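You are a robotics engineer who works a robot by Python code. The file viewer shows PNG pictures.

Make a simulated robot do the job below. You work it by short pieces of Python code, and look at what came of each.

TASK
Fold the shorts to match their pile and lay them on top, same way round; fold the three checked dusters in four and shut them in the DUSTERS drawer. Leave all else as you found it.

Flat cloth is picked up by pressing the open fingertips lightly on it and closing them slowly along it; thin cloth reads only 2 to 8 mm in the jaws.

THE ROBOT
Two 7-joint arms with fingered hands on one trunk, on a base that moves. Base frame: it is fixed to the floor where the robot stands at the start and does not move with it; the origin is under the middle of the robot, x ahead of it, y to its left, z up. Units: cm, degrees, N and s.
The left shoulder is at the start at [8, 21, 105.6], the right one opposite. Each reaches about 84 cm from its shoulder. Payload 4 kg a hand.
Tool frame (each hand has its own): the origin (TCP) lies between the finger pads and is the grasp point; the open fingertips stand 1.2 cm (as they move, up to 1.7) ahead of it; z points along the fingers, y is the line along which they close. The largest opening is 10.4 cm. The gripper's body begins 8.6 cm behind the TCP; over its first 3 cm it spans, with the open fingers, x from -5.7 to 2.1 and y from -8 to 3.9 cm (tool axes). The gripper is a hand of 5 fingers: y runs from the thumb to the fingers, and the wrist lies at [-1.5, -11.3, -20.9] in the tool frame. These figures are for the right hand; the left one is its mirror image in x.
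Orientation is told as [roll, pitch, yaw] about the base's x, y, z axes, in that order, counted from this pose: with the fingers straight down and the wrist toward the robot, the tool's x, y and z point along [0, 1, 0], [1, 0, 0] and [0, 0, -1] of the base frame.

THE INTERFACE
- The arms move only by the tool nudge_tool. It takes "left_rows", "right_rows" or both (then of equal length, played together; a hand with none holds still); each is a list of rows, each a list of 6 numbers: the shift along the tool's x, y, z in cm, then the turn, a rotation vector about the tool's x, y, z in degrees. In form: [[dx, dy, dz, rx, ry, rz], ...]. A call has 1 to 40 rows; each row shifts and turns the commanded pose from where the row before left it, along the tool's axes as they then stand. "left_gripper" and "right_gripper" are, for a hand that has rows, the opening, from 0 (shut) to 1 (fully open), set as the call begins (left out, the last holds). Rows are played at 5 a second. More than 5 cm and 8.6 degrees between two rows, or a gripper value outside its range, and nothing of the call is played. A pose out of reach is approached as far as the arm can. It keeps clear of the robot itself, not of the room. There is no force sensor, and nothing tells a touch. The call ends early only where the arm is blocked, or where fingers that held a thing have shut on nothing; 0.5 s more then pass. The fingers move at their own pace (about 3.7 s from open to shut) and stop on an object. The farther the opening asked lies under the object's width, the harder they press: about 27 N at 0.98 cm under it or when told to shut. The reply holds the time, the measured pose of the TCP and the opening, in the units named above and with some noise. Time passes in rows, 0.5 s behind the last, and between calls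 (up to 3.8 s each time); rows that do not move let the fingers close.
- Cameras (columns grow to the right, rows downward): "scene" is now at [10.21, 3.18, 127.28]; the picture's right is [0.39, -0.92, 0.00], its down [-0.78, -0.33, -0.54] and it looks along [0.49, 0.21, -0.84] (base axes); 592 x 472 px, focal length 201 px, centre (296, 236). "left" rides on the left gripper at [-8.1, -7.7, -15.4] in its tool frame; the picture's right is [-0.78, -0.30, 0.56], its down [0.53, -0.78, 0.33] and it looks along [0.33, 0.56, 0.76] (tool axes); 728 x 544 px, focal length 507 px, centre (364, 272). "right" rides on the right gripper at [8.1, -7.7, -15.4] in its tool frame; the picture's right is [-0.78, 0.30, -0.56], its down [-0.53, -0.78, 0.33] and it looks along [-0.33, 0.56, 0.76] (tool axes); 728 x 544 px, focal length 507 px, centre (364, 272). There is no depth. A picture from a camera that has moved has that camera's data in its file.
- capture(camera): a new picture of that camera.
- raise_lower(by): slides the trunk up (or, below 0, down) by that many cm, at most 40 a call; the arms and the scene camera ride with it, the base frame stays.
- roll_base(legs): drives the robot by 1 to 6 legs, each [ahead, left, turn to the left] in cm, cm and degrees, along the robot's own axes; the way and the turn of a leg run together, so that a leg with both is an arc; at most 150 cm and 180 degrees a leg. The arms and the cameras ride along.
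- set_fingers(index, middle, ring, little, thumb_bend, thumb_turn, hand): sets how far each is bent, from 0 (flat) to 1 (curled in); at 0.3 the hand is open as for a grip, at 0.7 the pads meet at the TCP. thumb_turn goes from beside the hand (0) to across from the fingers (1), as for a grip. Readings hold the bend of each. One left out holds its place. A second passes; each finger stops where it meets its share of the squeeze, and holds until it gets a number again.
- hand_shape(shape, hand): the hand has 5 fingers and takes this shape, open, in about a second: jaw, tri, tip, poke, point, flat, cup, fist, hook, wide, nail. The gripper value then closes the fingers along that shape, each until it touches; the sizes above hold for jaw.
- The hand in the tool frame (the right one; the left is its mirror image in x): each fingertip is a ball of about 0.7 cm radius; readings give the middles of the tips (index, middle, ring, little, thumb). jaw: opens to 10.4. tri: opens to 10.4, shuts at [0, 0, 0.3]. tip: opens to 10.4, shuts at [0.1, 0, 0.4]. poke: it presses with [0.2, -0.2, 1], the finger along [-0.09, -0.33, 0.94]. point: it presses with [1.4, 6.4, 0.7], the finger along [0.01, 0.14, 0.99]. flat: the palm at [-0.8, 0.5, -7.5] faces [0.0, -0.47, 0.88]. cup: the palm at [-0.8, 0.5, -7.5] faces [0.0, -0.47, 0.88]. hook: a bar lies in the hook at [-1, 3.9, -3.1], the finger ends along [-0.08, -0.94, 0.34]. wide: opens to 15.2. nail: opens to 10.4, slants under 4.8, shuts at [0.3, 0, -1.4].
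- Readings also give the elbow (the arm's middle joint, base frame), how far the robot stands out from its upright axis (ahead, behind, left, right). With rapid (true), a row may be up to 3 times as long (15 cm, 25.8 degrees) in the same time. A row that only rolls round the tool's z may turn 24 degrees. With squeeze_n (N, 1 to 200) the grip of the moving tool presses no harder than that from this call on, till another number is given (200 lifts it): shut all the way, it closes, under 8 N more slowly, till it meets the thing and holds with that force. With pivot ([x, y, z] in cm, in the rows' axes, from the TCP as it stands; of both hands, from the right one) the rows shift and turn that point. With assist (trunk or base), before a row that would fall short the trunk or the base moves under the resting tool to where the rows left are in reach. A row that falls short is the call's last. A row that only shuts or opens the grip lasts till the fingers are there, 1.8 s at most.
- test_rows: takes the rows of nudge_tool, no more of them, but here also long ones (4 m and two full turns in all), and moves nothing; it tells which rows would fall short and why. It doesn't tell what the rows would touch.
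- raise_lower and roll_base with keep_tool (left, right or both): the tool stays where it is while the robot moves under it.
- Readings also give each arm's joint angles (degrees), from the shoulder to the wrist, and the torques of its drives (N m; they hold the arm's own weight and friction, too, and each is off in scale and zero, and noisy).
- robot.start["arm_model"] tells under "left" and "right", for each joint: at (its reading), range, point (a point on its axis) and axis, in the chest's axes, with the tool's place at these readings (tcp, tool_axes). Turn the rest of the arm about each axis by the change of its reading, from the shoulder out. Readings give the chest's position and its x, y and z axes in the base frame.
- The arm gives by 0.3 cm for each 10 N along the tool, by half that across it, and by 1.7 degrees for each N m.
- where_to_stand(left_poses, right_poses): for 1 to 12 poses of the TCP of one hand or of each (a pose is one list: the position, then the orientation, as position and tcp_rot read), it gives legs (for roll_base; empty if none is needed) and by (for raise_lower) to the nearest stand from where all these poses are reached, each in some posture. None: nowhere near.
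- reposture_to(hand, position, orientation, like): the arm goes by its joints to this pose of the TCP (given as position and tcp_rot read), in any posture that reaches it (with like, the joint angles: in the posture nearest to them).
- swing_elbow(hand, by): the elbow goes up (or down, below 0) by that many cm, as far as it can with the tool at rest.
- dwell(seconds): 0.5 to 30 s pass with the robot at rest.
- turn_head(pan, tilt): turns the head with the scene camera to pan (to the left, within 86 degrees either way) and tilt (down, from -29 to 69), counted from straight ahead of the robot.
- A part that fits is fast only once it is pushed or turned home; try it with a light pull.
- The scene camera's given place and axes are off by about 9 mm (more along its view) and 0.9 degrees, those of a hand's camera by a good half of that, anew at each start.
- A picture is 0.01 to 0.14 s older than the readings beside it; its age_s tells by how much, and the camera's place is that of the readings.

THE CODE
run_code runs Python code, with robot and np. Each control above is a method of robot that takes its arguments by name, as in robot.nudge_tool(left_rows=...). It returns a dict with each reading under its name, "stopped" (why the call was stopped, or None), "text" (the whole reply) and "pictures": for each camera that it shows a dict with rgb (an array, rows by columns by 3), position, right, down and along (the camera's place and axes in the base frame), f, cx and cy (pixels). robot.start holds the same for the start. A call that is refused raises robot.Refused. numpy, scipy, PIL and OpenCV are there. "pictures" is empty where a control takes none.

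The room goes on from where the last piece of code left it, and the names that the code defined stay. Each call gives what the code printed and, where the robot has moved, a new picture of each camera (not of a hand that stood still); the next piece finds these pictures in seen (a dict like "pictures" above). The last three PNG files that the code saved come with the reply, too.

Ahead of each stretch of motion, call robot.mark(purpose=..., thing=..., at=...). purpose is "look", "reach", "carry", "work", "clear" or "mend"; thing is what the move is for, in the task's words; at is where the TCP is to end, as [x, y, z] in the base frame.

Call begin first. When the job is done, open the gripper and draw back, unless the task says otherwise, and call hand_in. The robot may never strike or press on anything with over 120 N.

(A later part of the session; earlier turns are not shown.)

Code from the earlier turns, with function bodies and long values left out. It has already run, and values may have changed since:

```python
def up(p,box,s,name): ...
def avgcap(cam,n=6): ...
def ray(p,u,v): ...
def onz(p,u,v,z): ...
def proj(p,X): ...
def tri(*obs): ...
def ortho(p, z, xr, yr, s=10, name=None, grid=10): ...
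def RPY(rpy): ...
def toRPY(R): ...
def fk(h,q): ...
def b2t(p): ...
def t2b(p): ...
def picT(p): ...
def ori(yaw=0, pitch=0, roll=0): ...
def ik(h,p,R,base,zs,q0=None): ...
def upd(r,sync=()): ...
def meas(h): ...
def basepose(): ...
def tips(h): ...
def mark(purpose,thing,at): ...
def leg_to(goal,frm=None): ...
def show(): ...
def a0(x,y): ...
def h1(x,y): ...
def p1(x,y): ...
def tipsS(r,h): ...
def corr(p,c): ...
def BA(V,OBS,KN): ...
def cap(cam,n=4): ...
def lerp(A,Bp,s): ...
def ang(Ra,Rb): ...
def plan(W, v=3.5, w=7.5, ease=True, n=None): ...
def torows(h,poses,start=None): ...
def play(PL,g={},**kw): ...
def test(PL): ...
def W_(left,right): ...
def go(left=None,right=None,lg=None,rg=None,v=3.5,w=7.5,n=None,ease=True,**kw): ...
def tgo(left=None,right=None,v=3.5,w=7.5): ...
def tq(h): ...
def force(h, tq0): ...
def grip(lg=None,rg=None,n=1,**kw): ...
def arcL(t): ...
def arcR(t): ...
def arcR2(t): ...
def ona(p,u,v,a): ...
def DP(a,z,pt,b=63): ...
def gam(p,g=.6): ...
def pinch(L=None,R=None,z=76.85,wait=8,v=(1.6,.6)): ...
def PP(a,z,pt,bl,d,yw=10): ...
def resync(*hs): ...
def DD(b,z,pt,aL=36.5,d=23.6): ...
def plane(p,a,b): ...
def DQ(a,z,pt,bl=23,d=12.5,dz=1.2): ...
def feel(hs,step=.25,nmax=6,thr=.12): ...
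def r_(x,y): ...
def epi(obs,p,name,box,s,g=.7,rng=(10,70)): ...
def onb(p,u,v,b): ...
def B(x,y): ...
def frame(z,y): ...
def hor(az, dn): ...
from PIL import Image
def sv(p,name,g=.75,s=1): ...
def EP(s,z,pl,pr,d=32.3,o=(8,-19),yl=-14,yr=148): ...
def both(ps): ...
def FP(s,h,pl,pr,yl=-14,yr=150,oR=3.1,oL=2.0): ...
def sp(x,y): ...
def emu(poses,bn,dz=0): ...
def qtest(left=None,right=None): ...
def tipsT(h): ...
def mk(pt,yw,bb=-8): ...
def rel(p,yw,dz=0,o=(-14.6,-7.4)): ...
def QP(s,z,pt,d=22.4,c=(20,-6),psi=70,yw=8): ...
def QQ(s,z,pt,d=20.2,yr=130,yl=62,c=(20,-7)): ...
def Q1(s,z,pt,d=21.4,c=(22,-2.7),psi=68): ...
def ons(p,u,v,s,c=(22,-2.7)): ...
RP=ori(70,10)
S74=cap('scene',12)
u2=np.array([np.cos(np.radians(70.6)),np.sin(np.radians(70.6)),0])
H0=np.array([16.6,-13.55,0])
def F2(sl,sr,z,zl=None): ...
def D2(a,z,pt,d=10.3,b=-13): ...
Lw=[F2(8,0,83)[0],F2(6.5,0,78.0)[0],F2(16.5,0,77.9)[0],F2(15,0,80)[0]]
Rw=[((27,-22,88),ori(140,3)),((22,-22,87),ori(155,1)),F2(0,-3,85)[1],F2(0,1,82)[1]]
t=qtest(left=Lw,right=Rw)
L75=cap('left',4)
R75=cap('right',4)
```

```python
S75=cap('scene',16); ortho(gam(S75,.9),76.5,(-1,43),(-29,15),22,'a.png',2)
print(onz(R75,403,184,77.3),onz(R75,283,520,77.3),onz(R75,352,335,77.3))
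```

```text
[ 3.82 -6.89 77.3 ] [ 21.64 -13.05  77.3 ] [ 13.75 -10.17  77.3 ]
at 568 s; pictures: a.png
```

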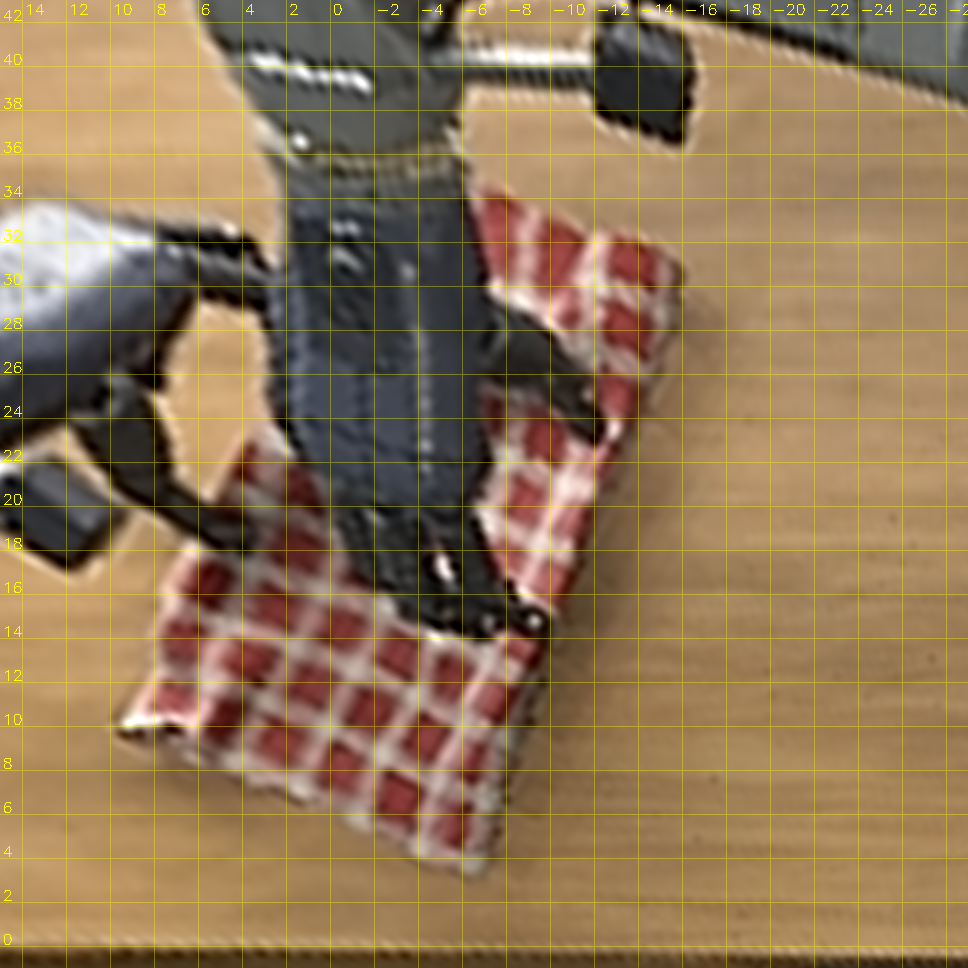

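```python
u2=np.array([np.cos(np.radians(70)),np.sin(np.radians(70)),0]); H0=np.array([17.2,-11.2,0])
def F2(sl,sr,z,zl=None): return (H0+sl*u2+[0,0,z if zl is None else zl],ori(-20,1.2)),(H0+sr*u2+[0,0,z],ori(160,.8))
p=F2(12.8,3.0,77.0,77.1); t=qtest(**both([F2(12.8,3,79),p])); print(t); assert 'every' in t
go(**both([F2(12.8,3,79.6)]),v=1.5)
T0=pinch(L=(tuple(p[0][0]),p[0][1]),R=(tuple(p[1][0]),p[1][1]))
go(**both([F2(12.8,3.0,76.92,77.02)]),lg=.36,rg=.36,n=5,ease=False)
for h in('left','right'): print(force(h,T0[h]),tips(h)[:,2]-.7)
show()
```

```text
every row is in reach
left press [1.37 0.33 4.9 ] tips z [76.31 76.27 82.15 82.81 76.28]
right press [ 0.65 -0.54  5.14] tips z [76.23 76.2  76.64 77.93 76.26]
[ 3.01 -0.06  4.34] [76.31 76.34 82.68 83.17 76.35]
[-0.71  1.47  6.25] [76.26 76.28 76.54 77.77 76.27]
t 573.1 base [-15.15 -50.66  60.  ] chest z 117.25
left [21.69  0.88 77.3 ] z [ 0.02 -0.01 -1.  ] y [ 0.94 -0.34  0.02] w 1.89 err [0.11 0.05 0.28] q [ -9.  71. -86.  12. 122. -56. -76.] elb [-12.75 -10.1  107.2 ]
right [18.14 -8.22 77.26] z [-0.02  0.01 -1.  ] y [-0.94  0.34  0.02] w 1.7 err [-0.08  0.16  0.34] q [  18.   49.  -48.   52. -108.   84.   96.] elb [ 24.49 -40.73  96.7 ]
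at 573 s; pictures: scene, right, left
```

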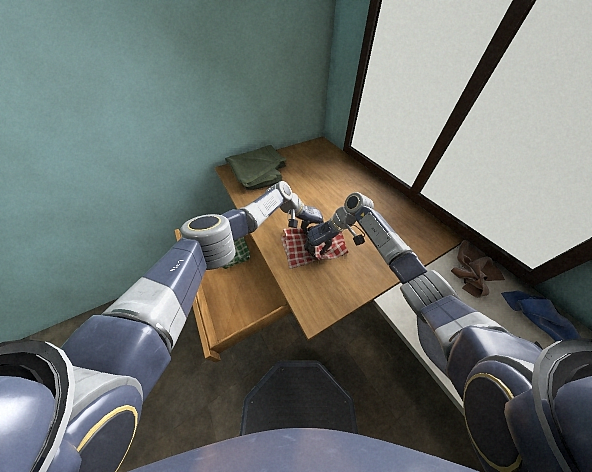

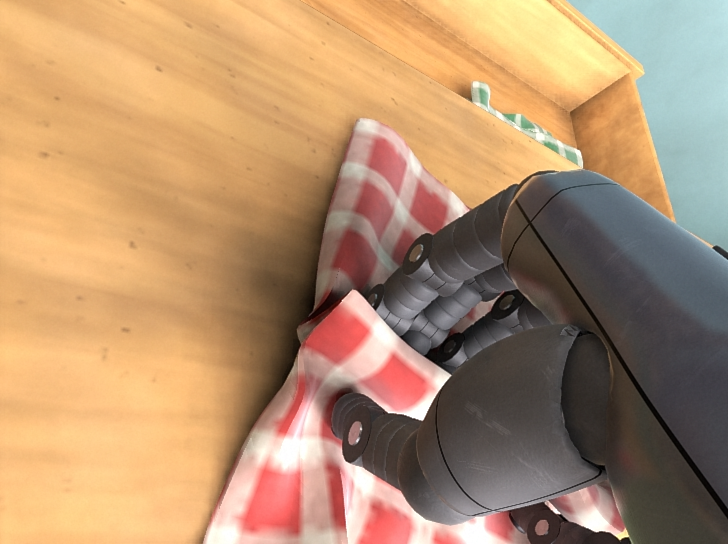

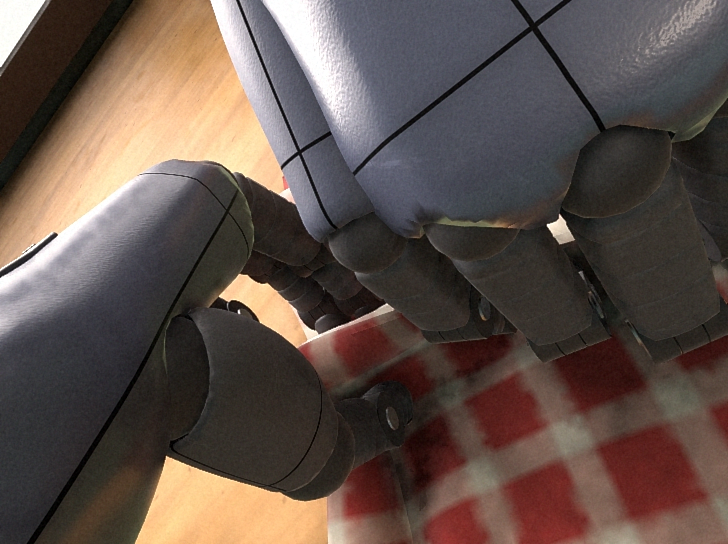

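```python
grip(0,0,n=1)
W=[F2(12.8,3,83),F2(11,1.2,92)]
t=qtest(**both(W)); print(t); assert 'every' in t
go(**both(W),v=1.8)
S76=cap('scene',6); up(gam(S76,.9),(260,170,390,290),7,'a.png'); show()
```

```text
every row is in reach
t 577.5 base [-15.15 -50.66  60.  ] chest z 117.31
left [20.86 -0.81 91.95] z [ 0.02 -0.01 -1.  ] y [ 0.94 -0.34  0.02] w 0.0 err [-0.1   0.06 -0.05] q [  5.  86. -92.  43. 118. -59. -52.] elb [-18.32  -5.27 115.2 ]
right [ 17.61 -10.02  92.  ] z [-0.01  0.01 -1.  ] y [-0.94  0.34  0.02] w 0.0 err [0.   0.06 0.  ] q [  21.   57.  -44.   70. -103.  100.  114.] elb [ 27.21 -40.02 100.  ]
at 578 s; pictures: scene, right, left, a.png
```

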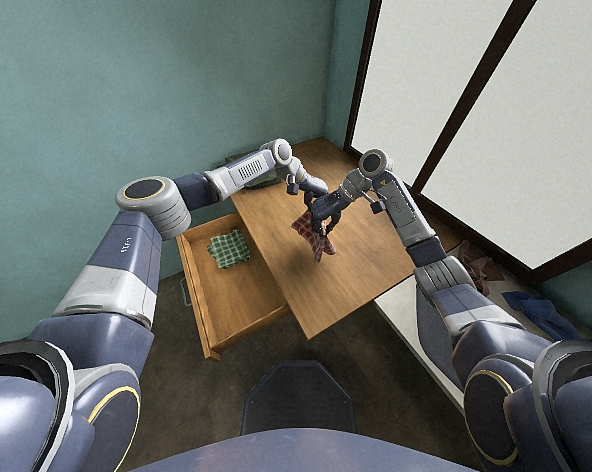

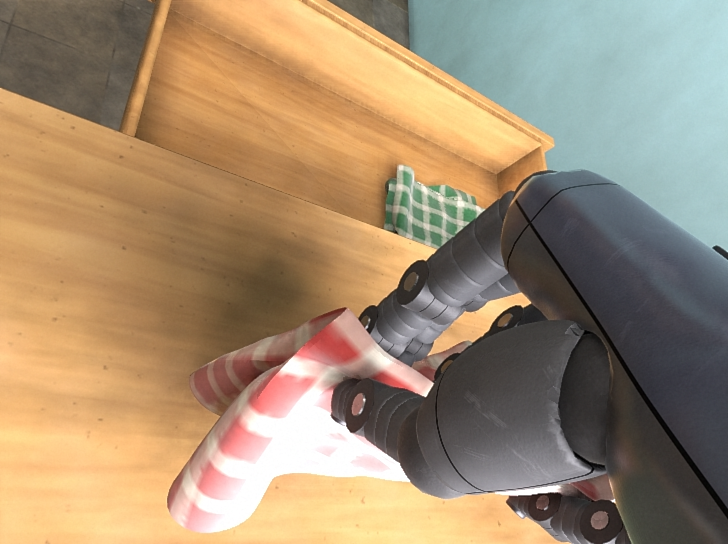

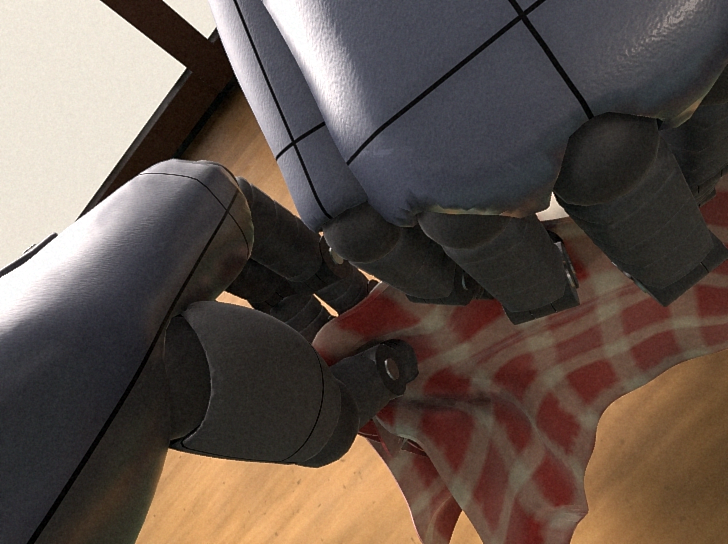

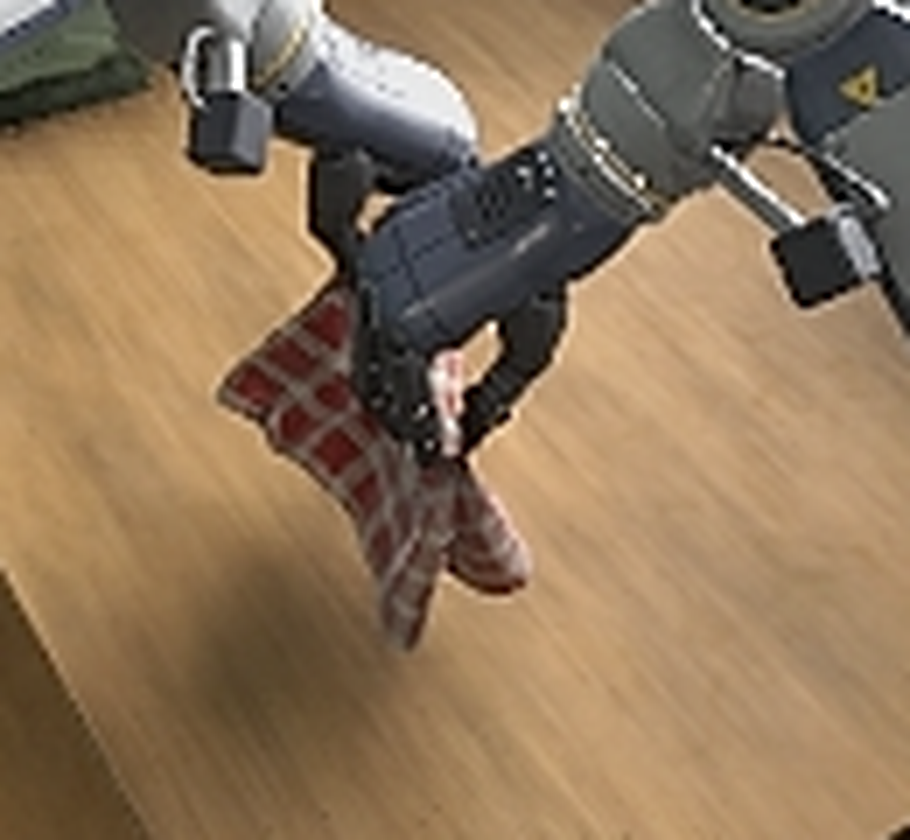

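```python
def D2(a,z,pt,d=9.8,b=-12,psi=90):
    u=np.array([np.cos(np.radians(psi)),np.sin(np.radians(psi)),0]); P=np.array([a,b,z])
    return (P+d*u,ori(psi-90,pt)),(P,ori(psi+90,-pt))
W=[D2(17,88.8,0,psi=84,b=-11.5),D2(9,85.5,3),D2(1,81.5,6),D2(-6,77,10),D2(-11,71,12),D2(-15.5,67.3,14)]
t=qtest(**both(W)); print(t); assert 'every' in t
mark('carry','red checked duster',W[-1][1][0])
go(**both(W[:3]),v=2,ease=False)
S77=cap('scene',1); up(gam(S77,.9),(220,190,350,310),7,'a.png')
go(**both(W[3:]),v=1.8)
S78=cap('scene',8); up(gam(S78,.8),(180,210,310,340),7,'b.png'); show()
```

```text
every row is in reach
t 585.6 base [-15.15 -50.66  60.  ] chest z 117.29
left [-15.61  -2.21  67.27] z [ 0.24  0.   -0.97] y [0.97 0.   0.24] w 0.0 err [-0.11 -0.01 -0.03] q [  85.   50. -115.   73.  116.  -44.  -93.] elb [-49.32 -21.12  98.6 ]
right [-15.46 -11.97  67.4 ] z [ 0.24  0.   -0.97] y [-0.97 -0.   -0.24] w 0.0 err [0.04 0.03 0.1 ] q [ -28.   46.  -60.   46. -120.   63.  121.] elb [  9.73 -33.33  95.9 ]
at 586 s; pictures: scene, right, left, a.png, b.png
```

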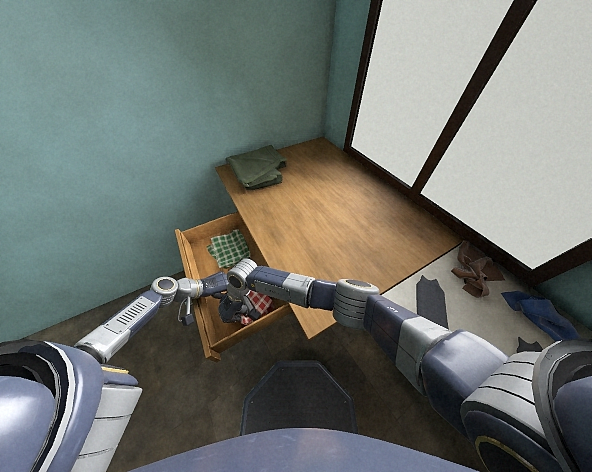

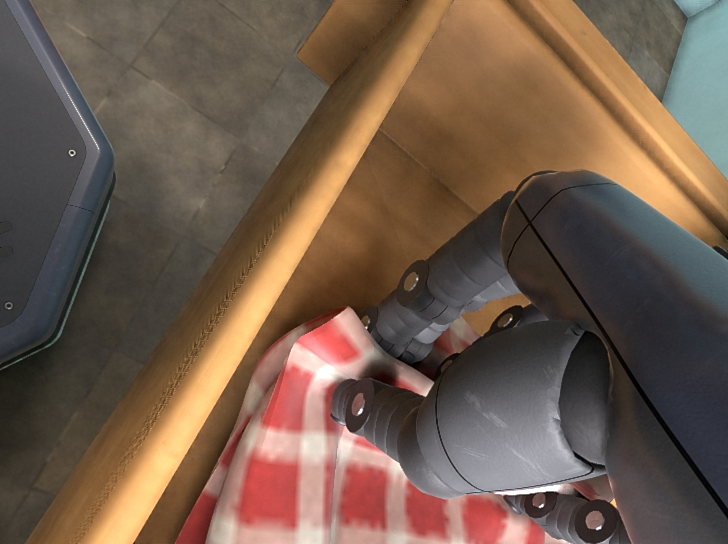

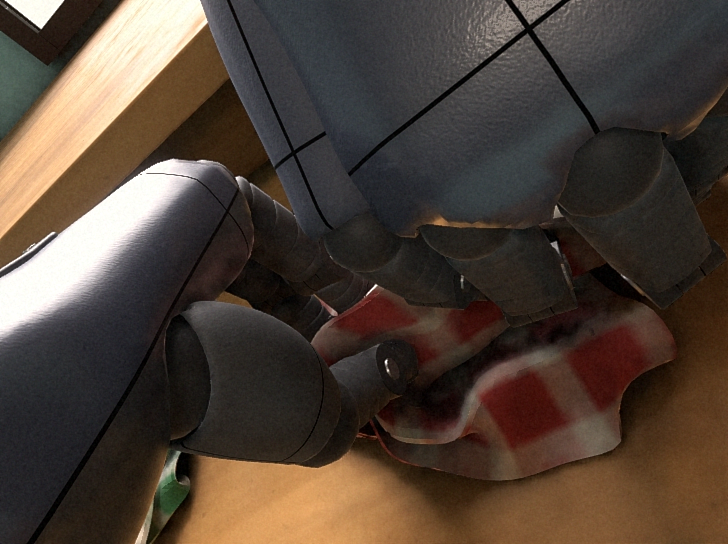

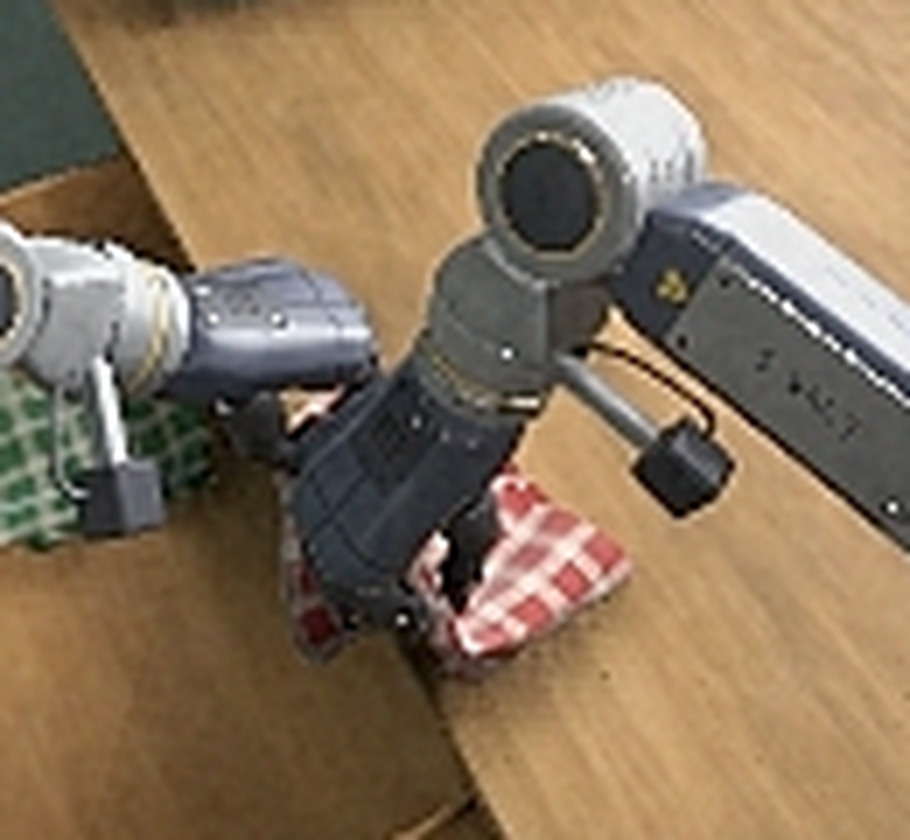

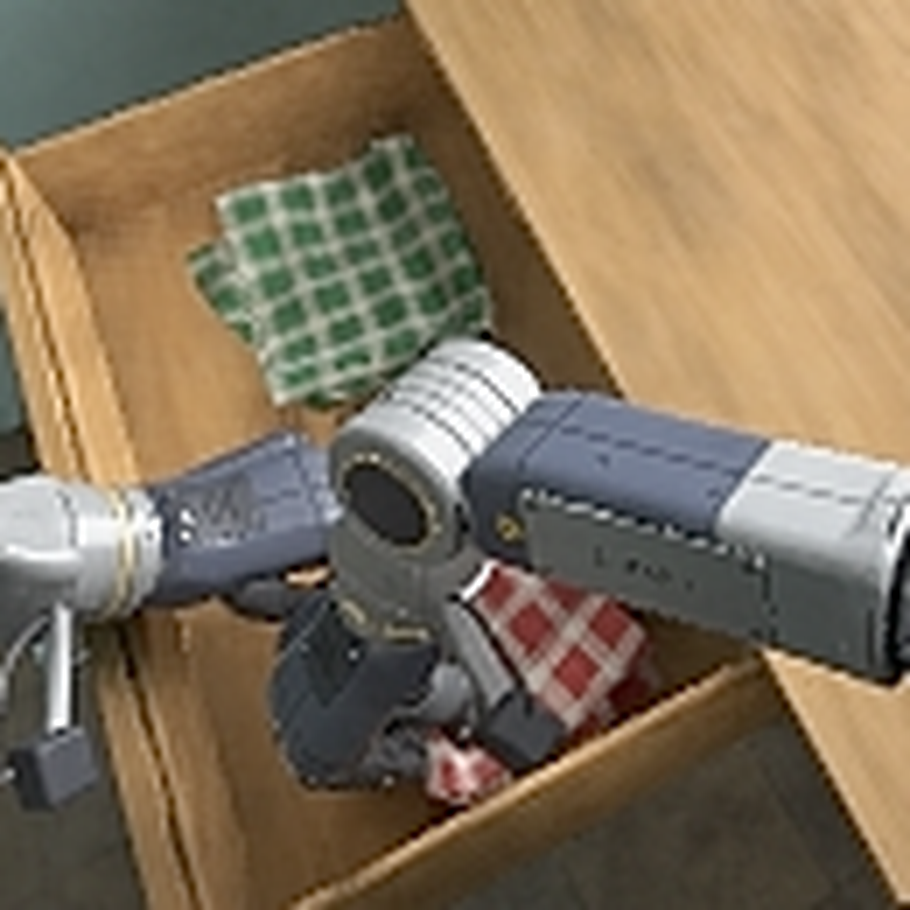

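```python
show()
ps=cap('scene',3); sv(ps,'s.png'); pl=cap('left',3); sv(pl,'l.png'); pr=cap('right',3); sv(pr,'r.png')
```

```text
t 585.6 base [-15.15 -50.66  60.  ] chest z 117.29
left [-15.61  -2.21  67.27] z [ 0.24  0.   -0.97] y [0.97 0.   0.24] w 0.0 err [-0.11 -0.01 -0.03] q [  85.   50. -115.   73.  116.  -44.  -93.] elb [-49.32 -21.12  98.6 ]
right [-15.46 -11.97  67.4 ] z [ 0.24  0.   -0.97] y [-0.97 -0.   -0.24] w 0.0 err [0.04 0.03 0.1 ] q [ -28.   46.  -60.   46. -120.   63.  121.] elb [  9.73 -33.33  95.9 ]
at 586 s; pictures: s.png, l.png, r.png
```

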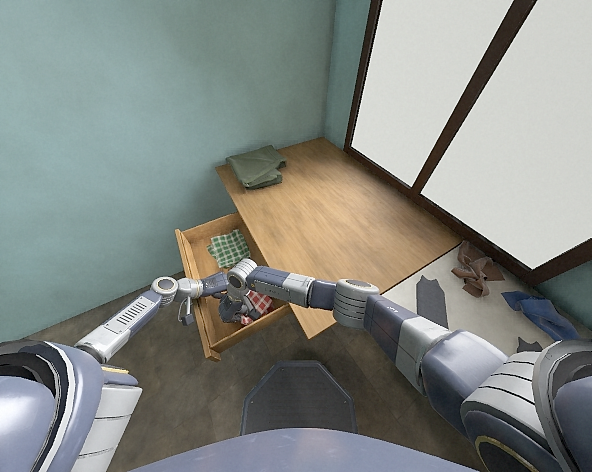

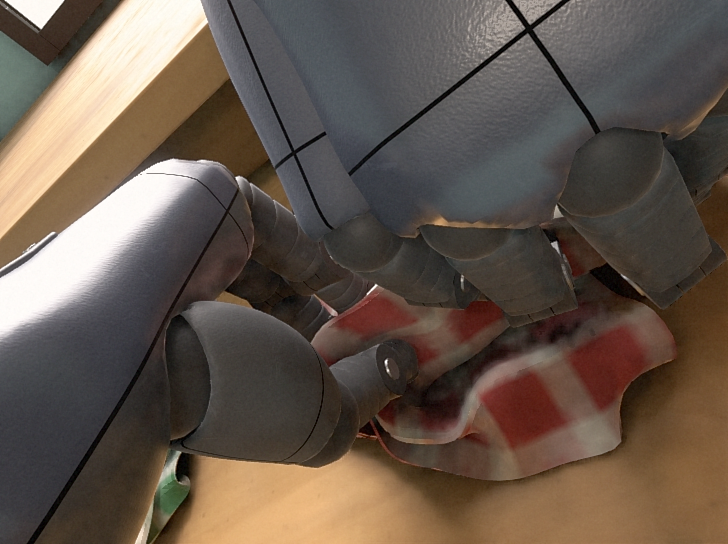

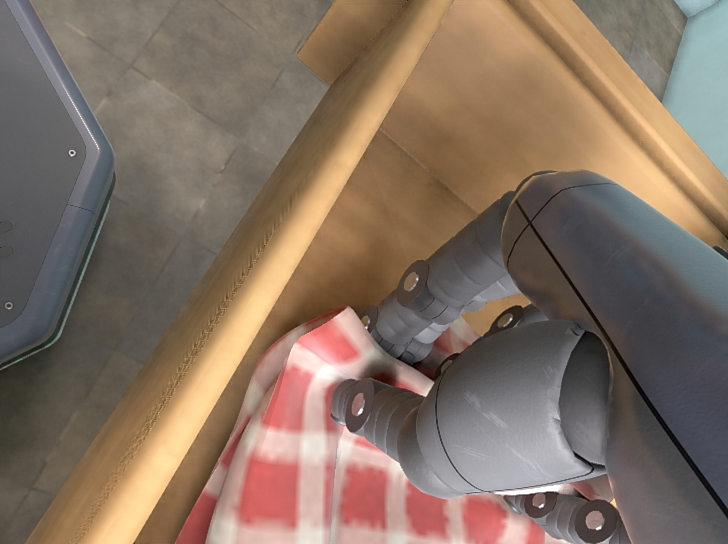

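```python
path=[D2(-17,76,6),D2(-22,86,0),D2(-32,87,0),D2(-35.5,83,0),D2(-35,79,0),D2(-27,77.5,-3),D2(-21,76,-6),D2(-14,72,-6),D2(-11,67.3,-6)]
print(qtest(**both(path)))
for bn in [(-25,-50.66,60),(-30,-52,60),(-25,-55,70),(-35,-52,50)]:
    l=emu([p[0] for p in path],bn); r=emu([p[1] for p in path],bn)
    print(bn,qtest(left=l,right=r))
```

```text
every row is in reach
(-25, -50.66, 60) every row is in reach
(-30, -52, 60) every row is in reach
(-25, -55, 70) every row is in reach
(-35, -52, 50) every row is in reach
at 586 s; pictures: scene
```

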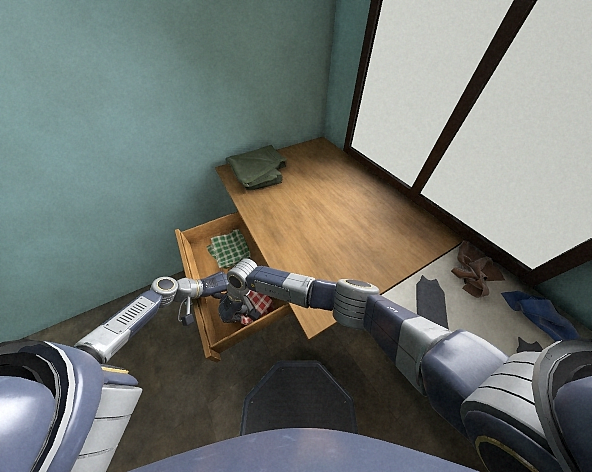

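```python
mark('mend','red checked duster',(-35.5,-12,84))
go(**both([D2(-17,76,6),D2(-21,86,0),D2(-30,88,0),D2(-35.5,85,0)]),v=2.6)
show()
ps=cap('scene',4); pl=cap('left',3); pr=cap('right',3)
up(ps,(130,230,290,380),6,'s.png'); sv(pl,'l.png'); sv(pr,'r.png')
```

```text
t 589.1 base [-15.15 -50.66  60.  ] chest z 117.27
left [-35.65  -2.26  84.96] z [ 0.  0. -1.] y [ 1. -0.  0.] w 0.0 err [-0.15 -0.06 -0.04] q [ 106.   83. -107.   93.  121.  -65.  -85.] elb [-58.47 -27.55 114.4 ]
right [-35.43 -12.01  85.05] z [-0.  0. -1.] y [-1. -0.  0.] w 0.0 err [ 0.07 -0.01  0.05] q [ -49.   64.  -51.   42. -110.   65.  135.] elb [ -0.05 -28.72 103.2 ]
at 590 s; pictures: scene, right, left, s.png, l.png, r.png
```

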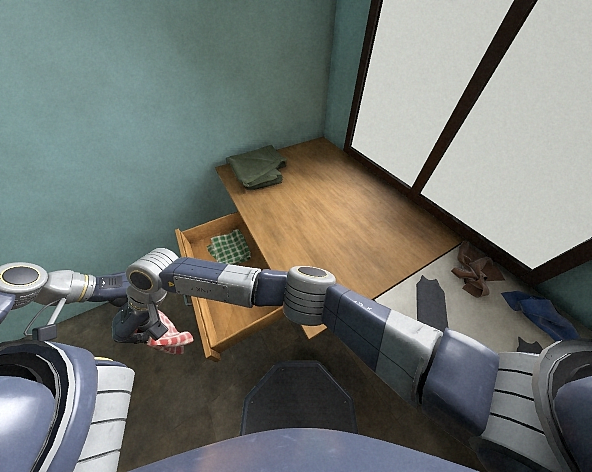

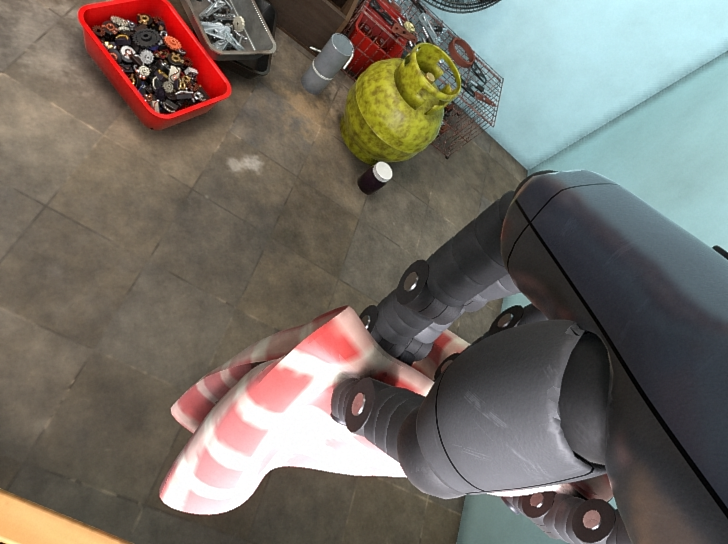

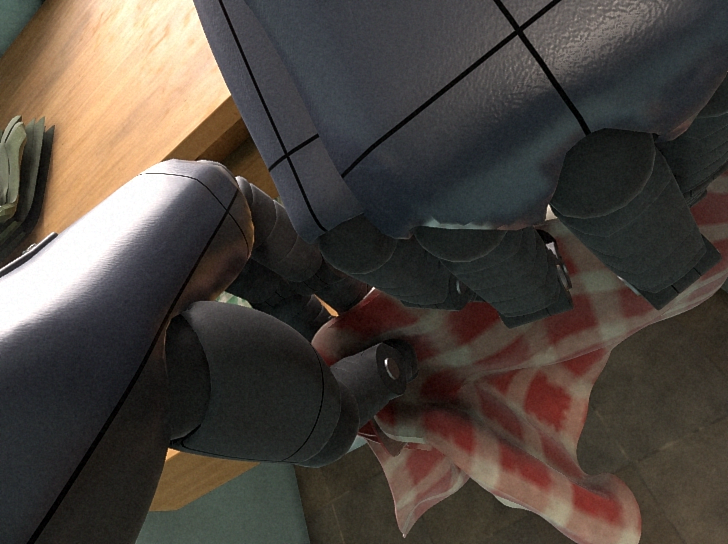

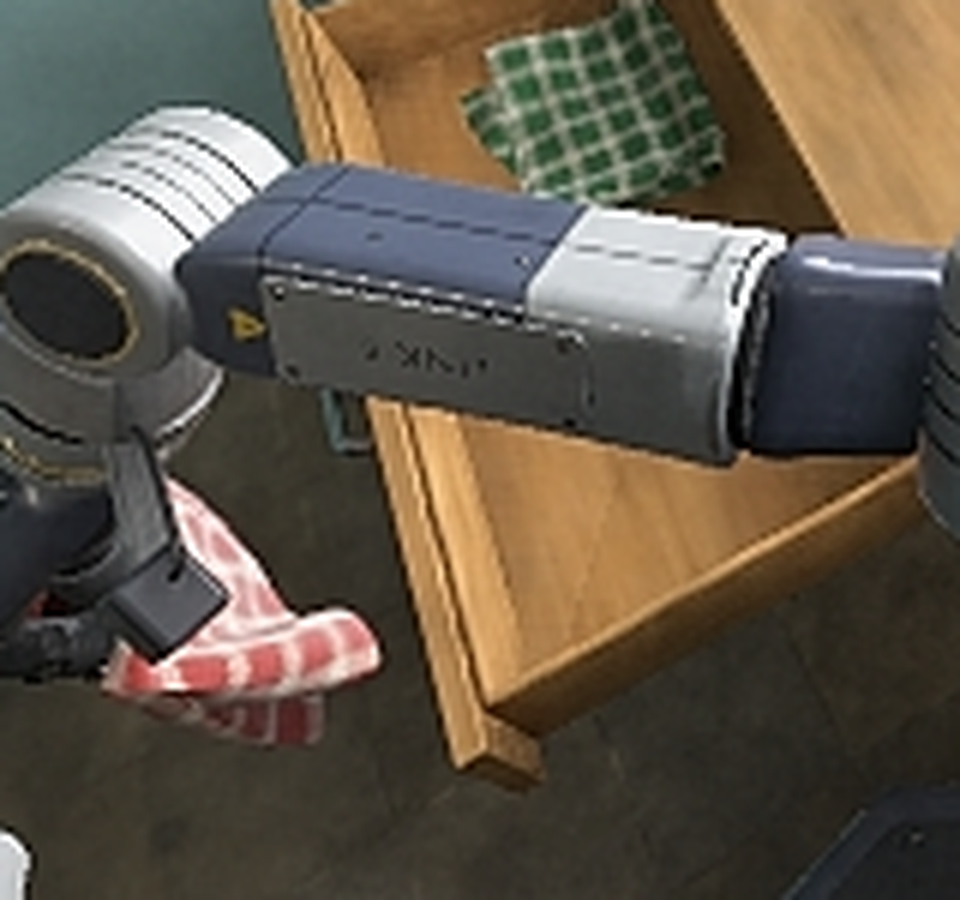

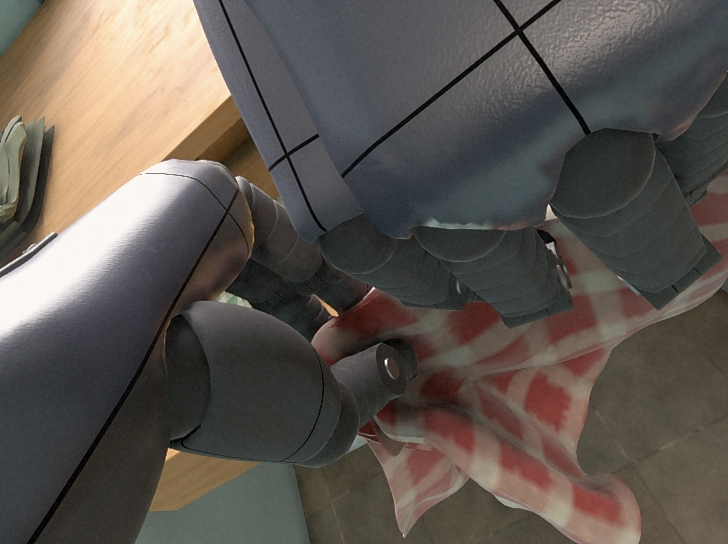

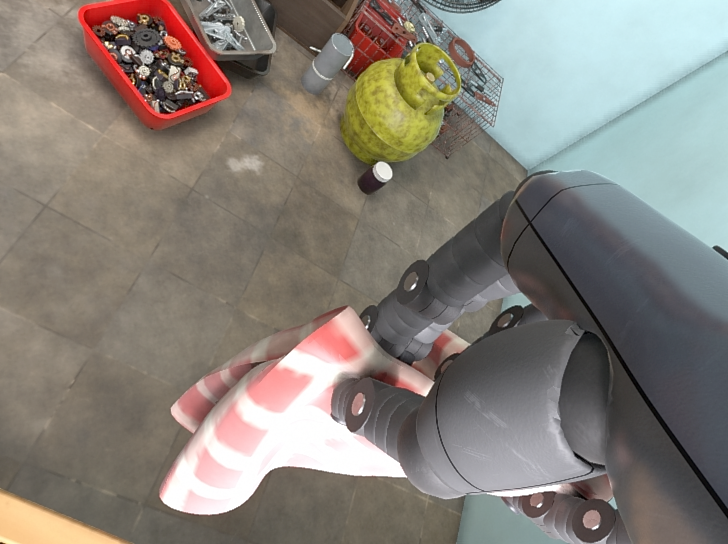

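```python
print(tri((ps,192.5,338.3),(pr,190,508)))
print(tri((ps,183.5,353),(pr,175,410)))
for a in(-38,-36,-34,-32): print(a,ona(pl,405,535,a),ona(pl,630,530,a))
```

```text
(array([-30.78, -12.39,  72.51]), [0.31, 0.31])
(array([-34.78, -14.7 ,  70.65]), [0.01, 0.01])
-38 [-38.    14.49  56.88] [ -38.   -221.21 1362.58]
-36 [-36.    23.71  40.59] [ -36.   -300.28 1835.47]
-34 [-34.    32.94  24.29] [ -34.   -379.36 2308.36]
-32 [-32.    42.16   8.  ] [ -32.   -458.44 2781.24]
at 590 s; pictures: none, as the robot has not moved
```

```python
path=[D2(-35,81,0),D2(-32,79,-2),D2(-26,77.8,-5),D2(-20,75,-8),D2(-15.5,70.5,-8),D2(-12.5,67.8,-8),D2(-10.8,66.6,-6)]
print(qtest(**both(path)))
mark('carry','red checked duster',(-10.8,-12,66.6))
go(**both(path),v=1.8)
show()
ps=cap('scene',4); pl=cap('left',3); pr=cap('right',3)
up(ps,(170,220,330,370),6,'s.png'); sv(pl,'l.png'); sv(pr,'r.png')
```

```text
every row is in reach
t 594.1 base [-15.15 -50.66  60.  ] chest z 117.22
left [-10.99  -2.2   66.56] z [-0.11 -0.   -0.99] y [ 0.99  0.   -0.11] w 0.0 err [-0.19  0.   -0.04] q [  59.   63. -122.   78.   91.  -30.  -45.] elb [-43.78 -10.18 104.7 ]
right [-10.78 -11.99  66.63] z [-0.1   0.   -0.99] y [-0.99  0.    0.1 ] w 0.0 err [0.02 0.01 0.03] q [ -14.   38.  -52.   47. -105.   65.   94.] elb [ 13.67 -38.    92.8 ]
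at 595 s; pictures: scene, right, left, s.png, l.png, r.png
```

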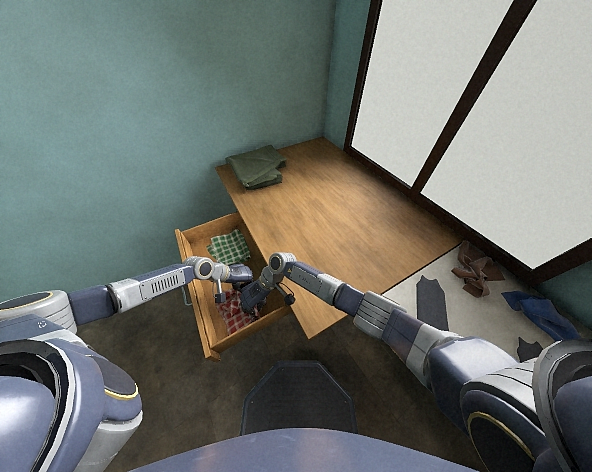

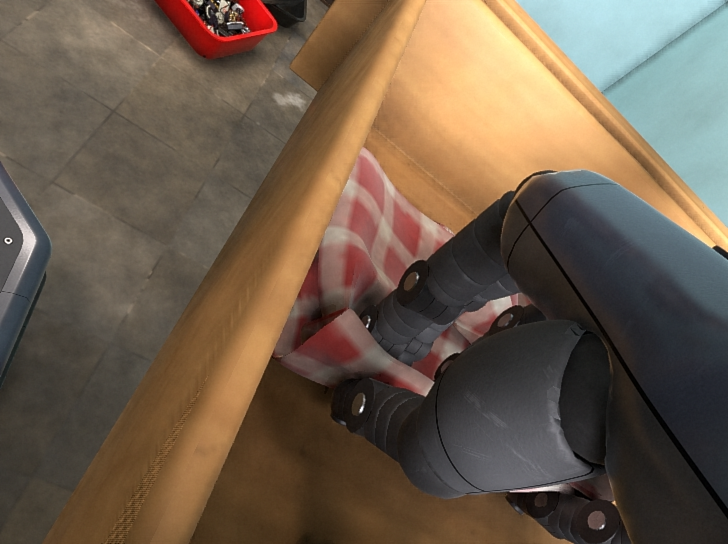

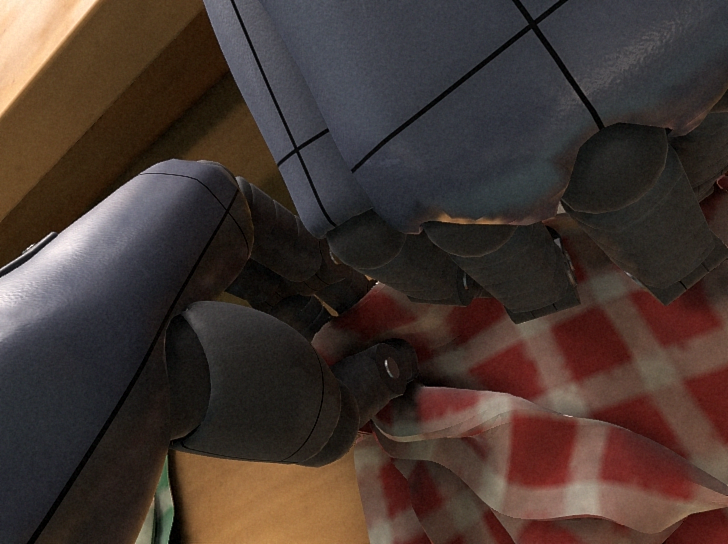

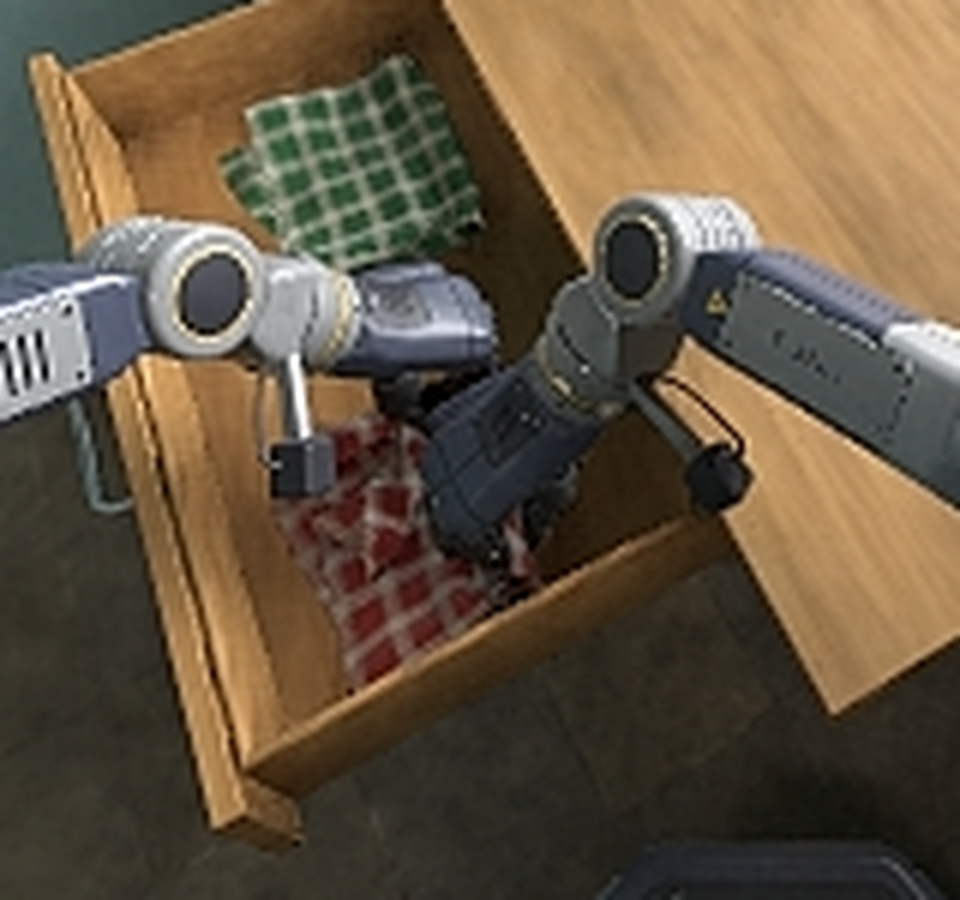

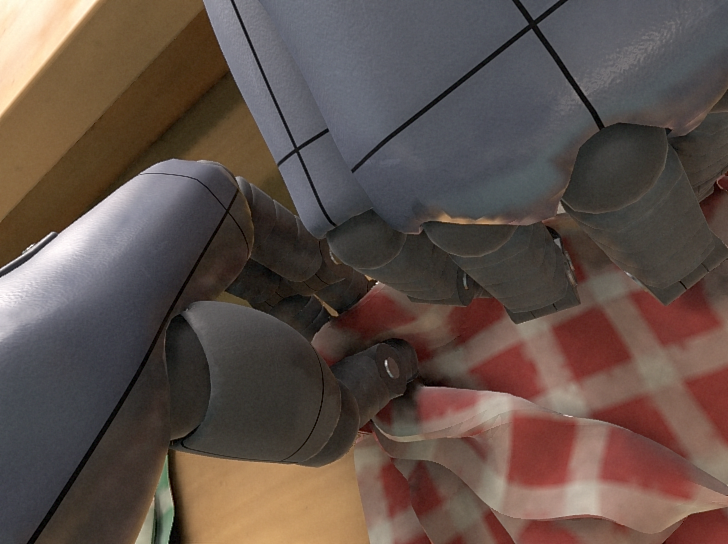

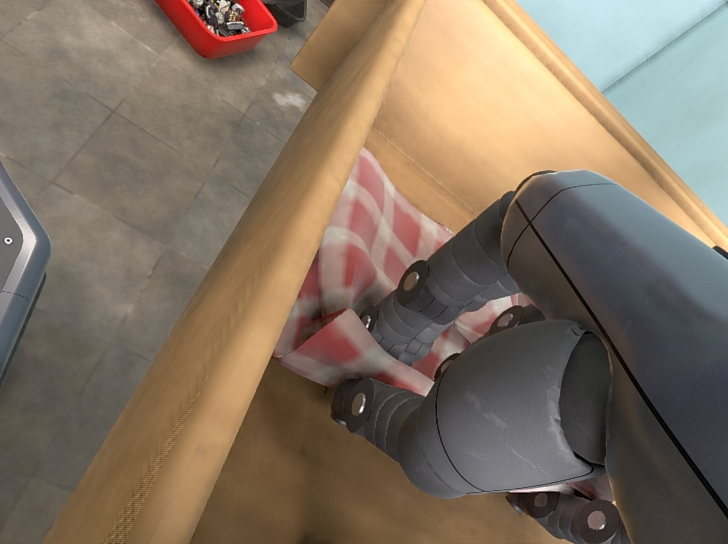

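```python
mark('clear','red checked duster',(-12,-12,80))
go(**both([D2(-10.6,67.2,-5)]),lg=.36,rg=.36,n=6)
go(**both([D2(-10.8,72,-2),D2(-12,80,0,d=12,b=-13)]),v=2.5)
show()
ps=cap('scene',4); pl=cap('left',3); pr=cap('right',3)
up(ps,(170,220,330,370),6,'s.png'); sv(pl,'l.png'); sv(pr,'r.png')
```

```text
t 598.0 base [-15.15 -50.66  60.  ] chest z 117.21
left [-12.18  -1.07  79.94] z [-0.  0. -1.] y [ 1. -0. -0.] w 3.94 err [-0.18 -0.07 -0.06] q [  70.   76. -112.   95.  100.  -40.  -45.] elb [-49.2 -11.8 111. ]
right [-11.97 -12.96  80.  ] z [-0. -0. -1.] y [-1.  0.  0.] w 3.62 err [0.03 0.04 0.  ] q [ -10.   43.  -54.   72. -114.   80.  121.] elb [ 15.54 -36.3   94.6 ]
at 598 s; pictures: scene, right, left, s.png, l.png, r.png
```

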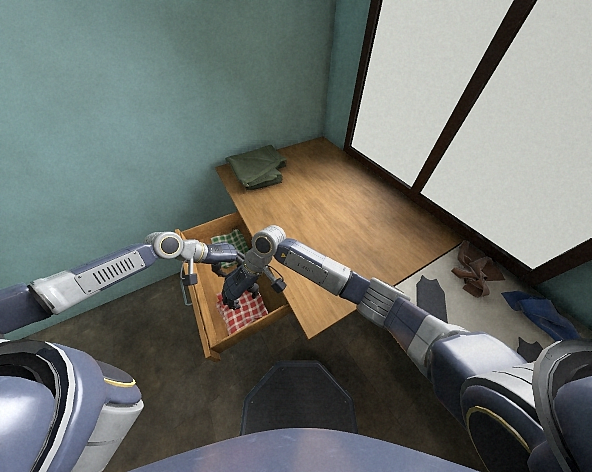

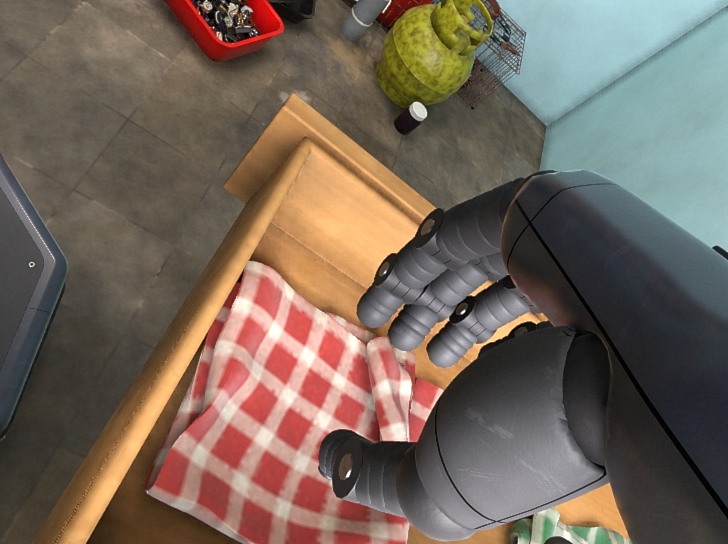

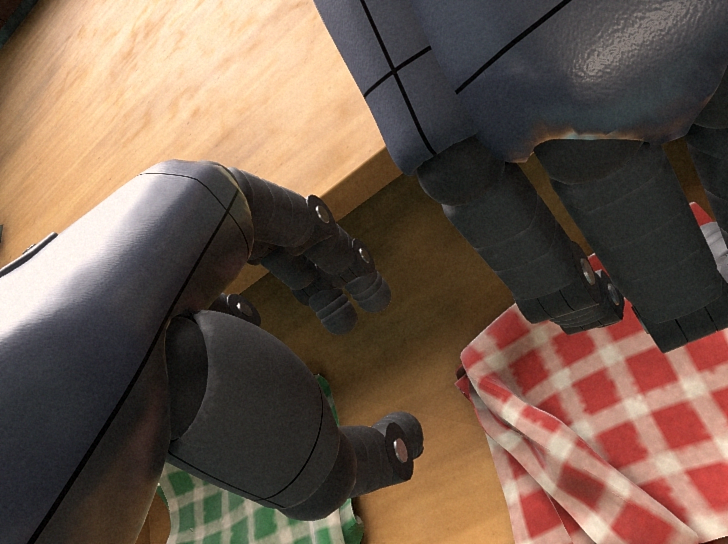

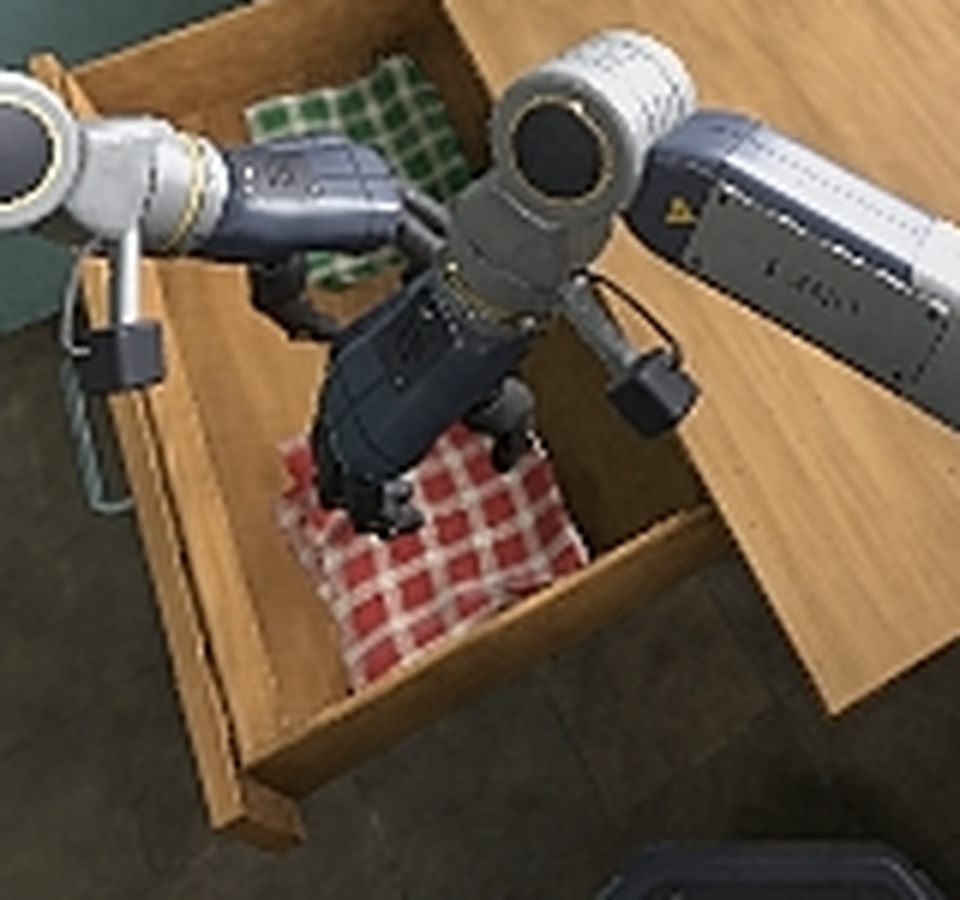

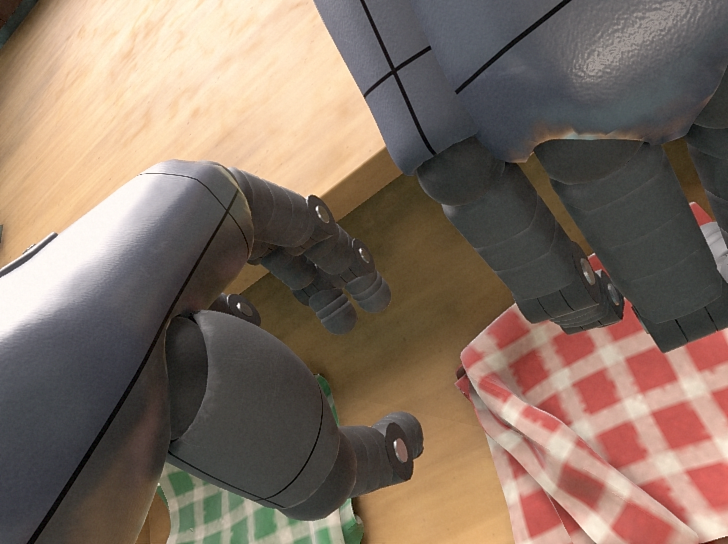

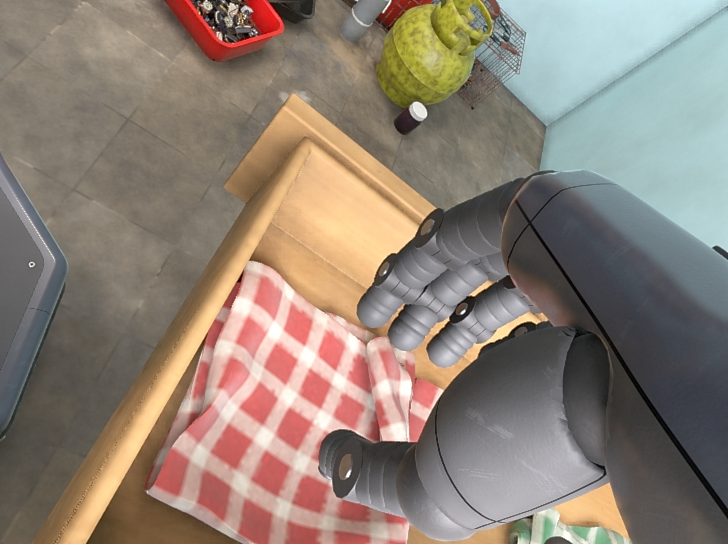

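```python
A=ortho(gam(pr,.75),65.3,(-28,0),(-20,10),26,grid=5); B=ortho(gam(pl,.6),65.3,(-28,0),(-20,10),26,grid=5)
Image.fromarray(np.hstack([A,B])).save('o.png')
up(gam(pl,.7),(430,290,728,544),3.5,'l.png'); up(gam(pr,.9),(130,240,470,544),3,'r.png')
```

```text
at 598 s; pictures: o.png, l.png, r.png
```

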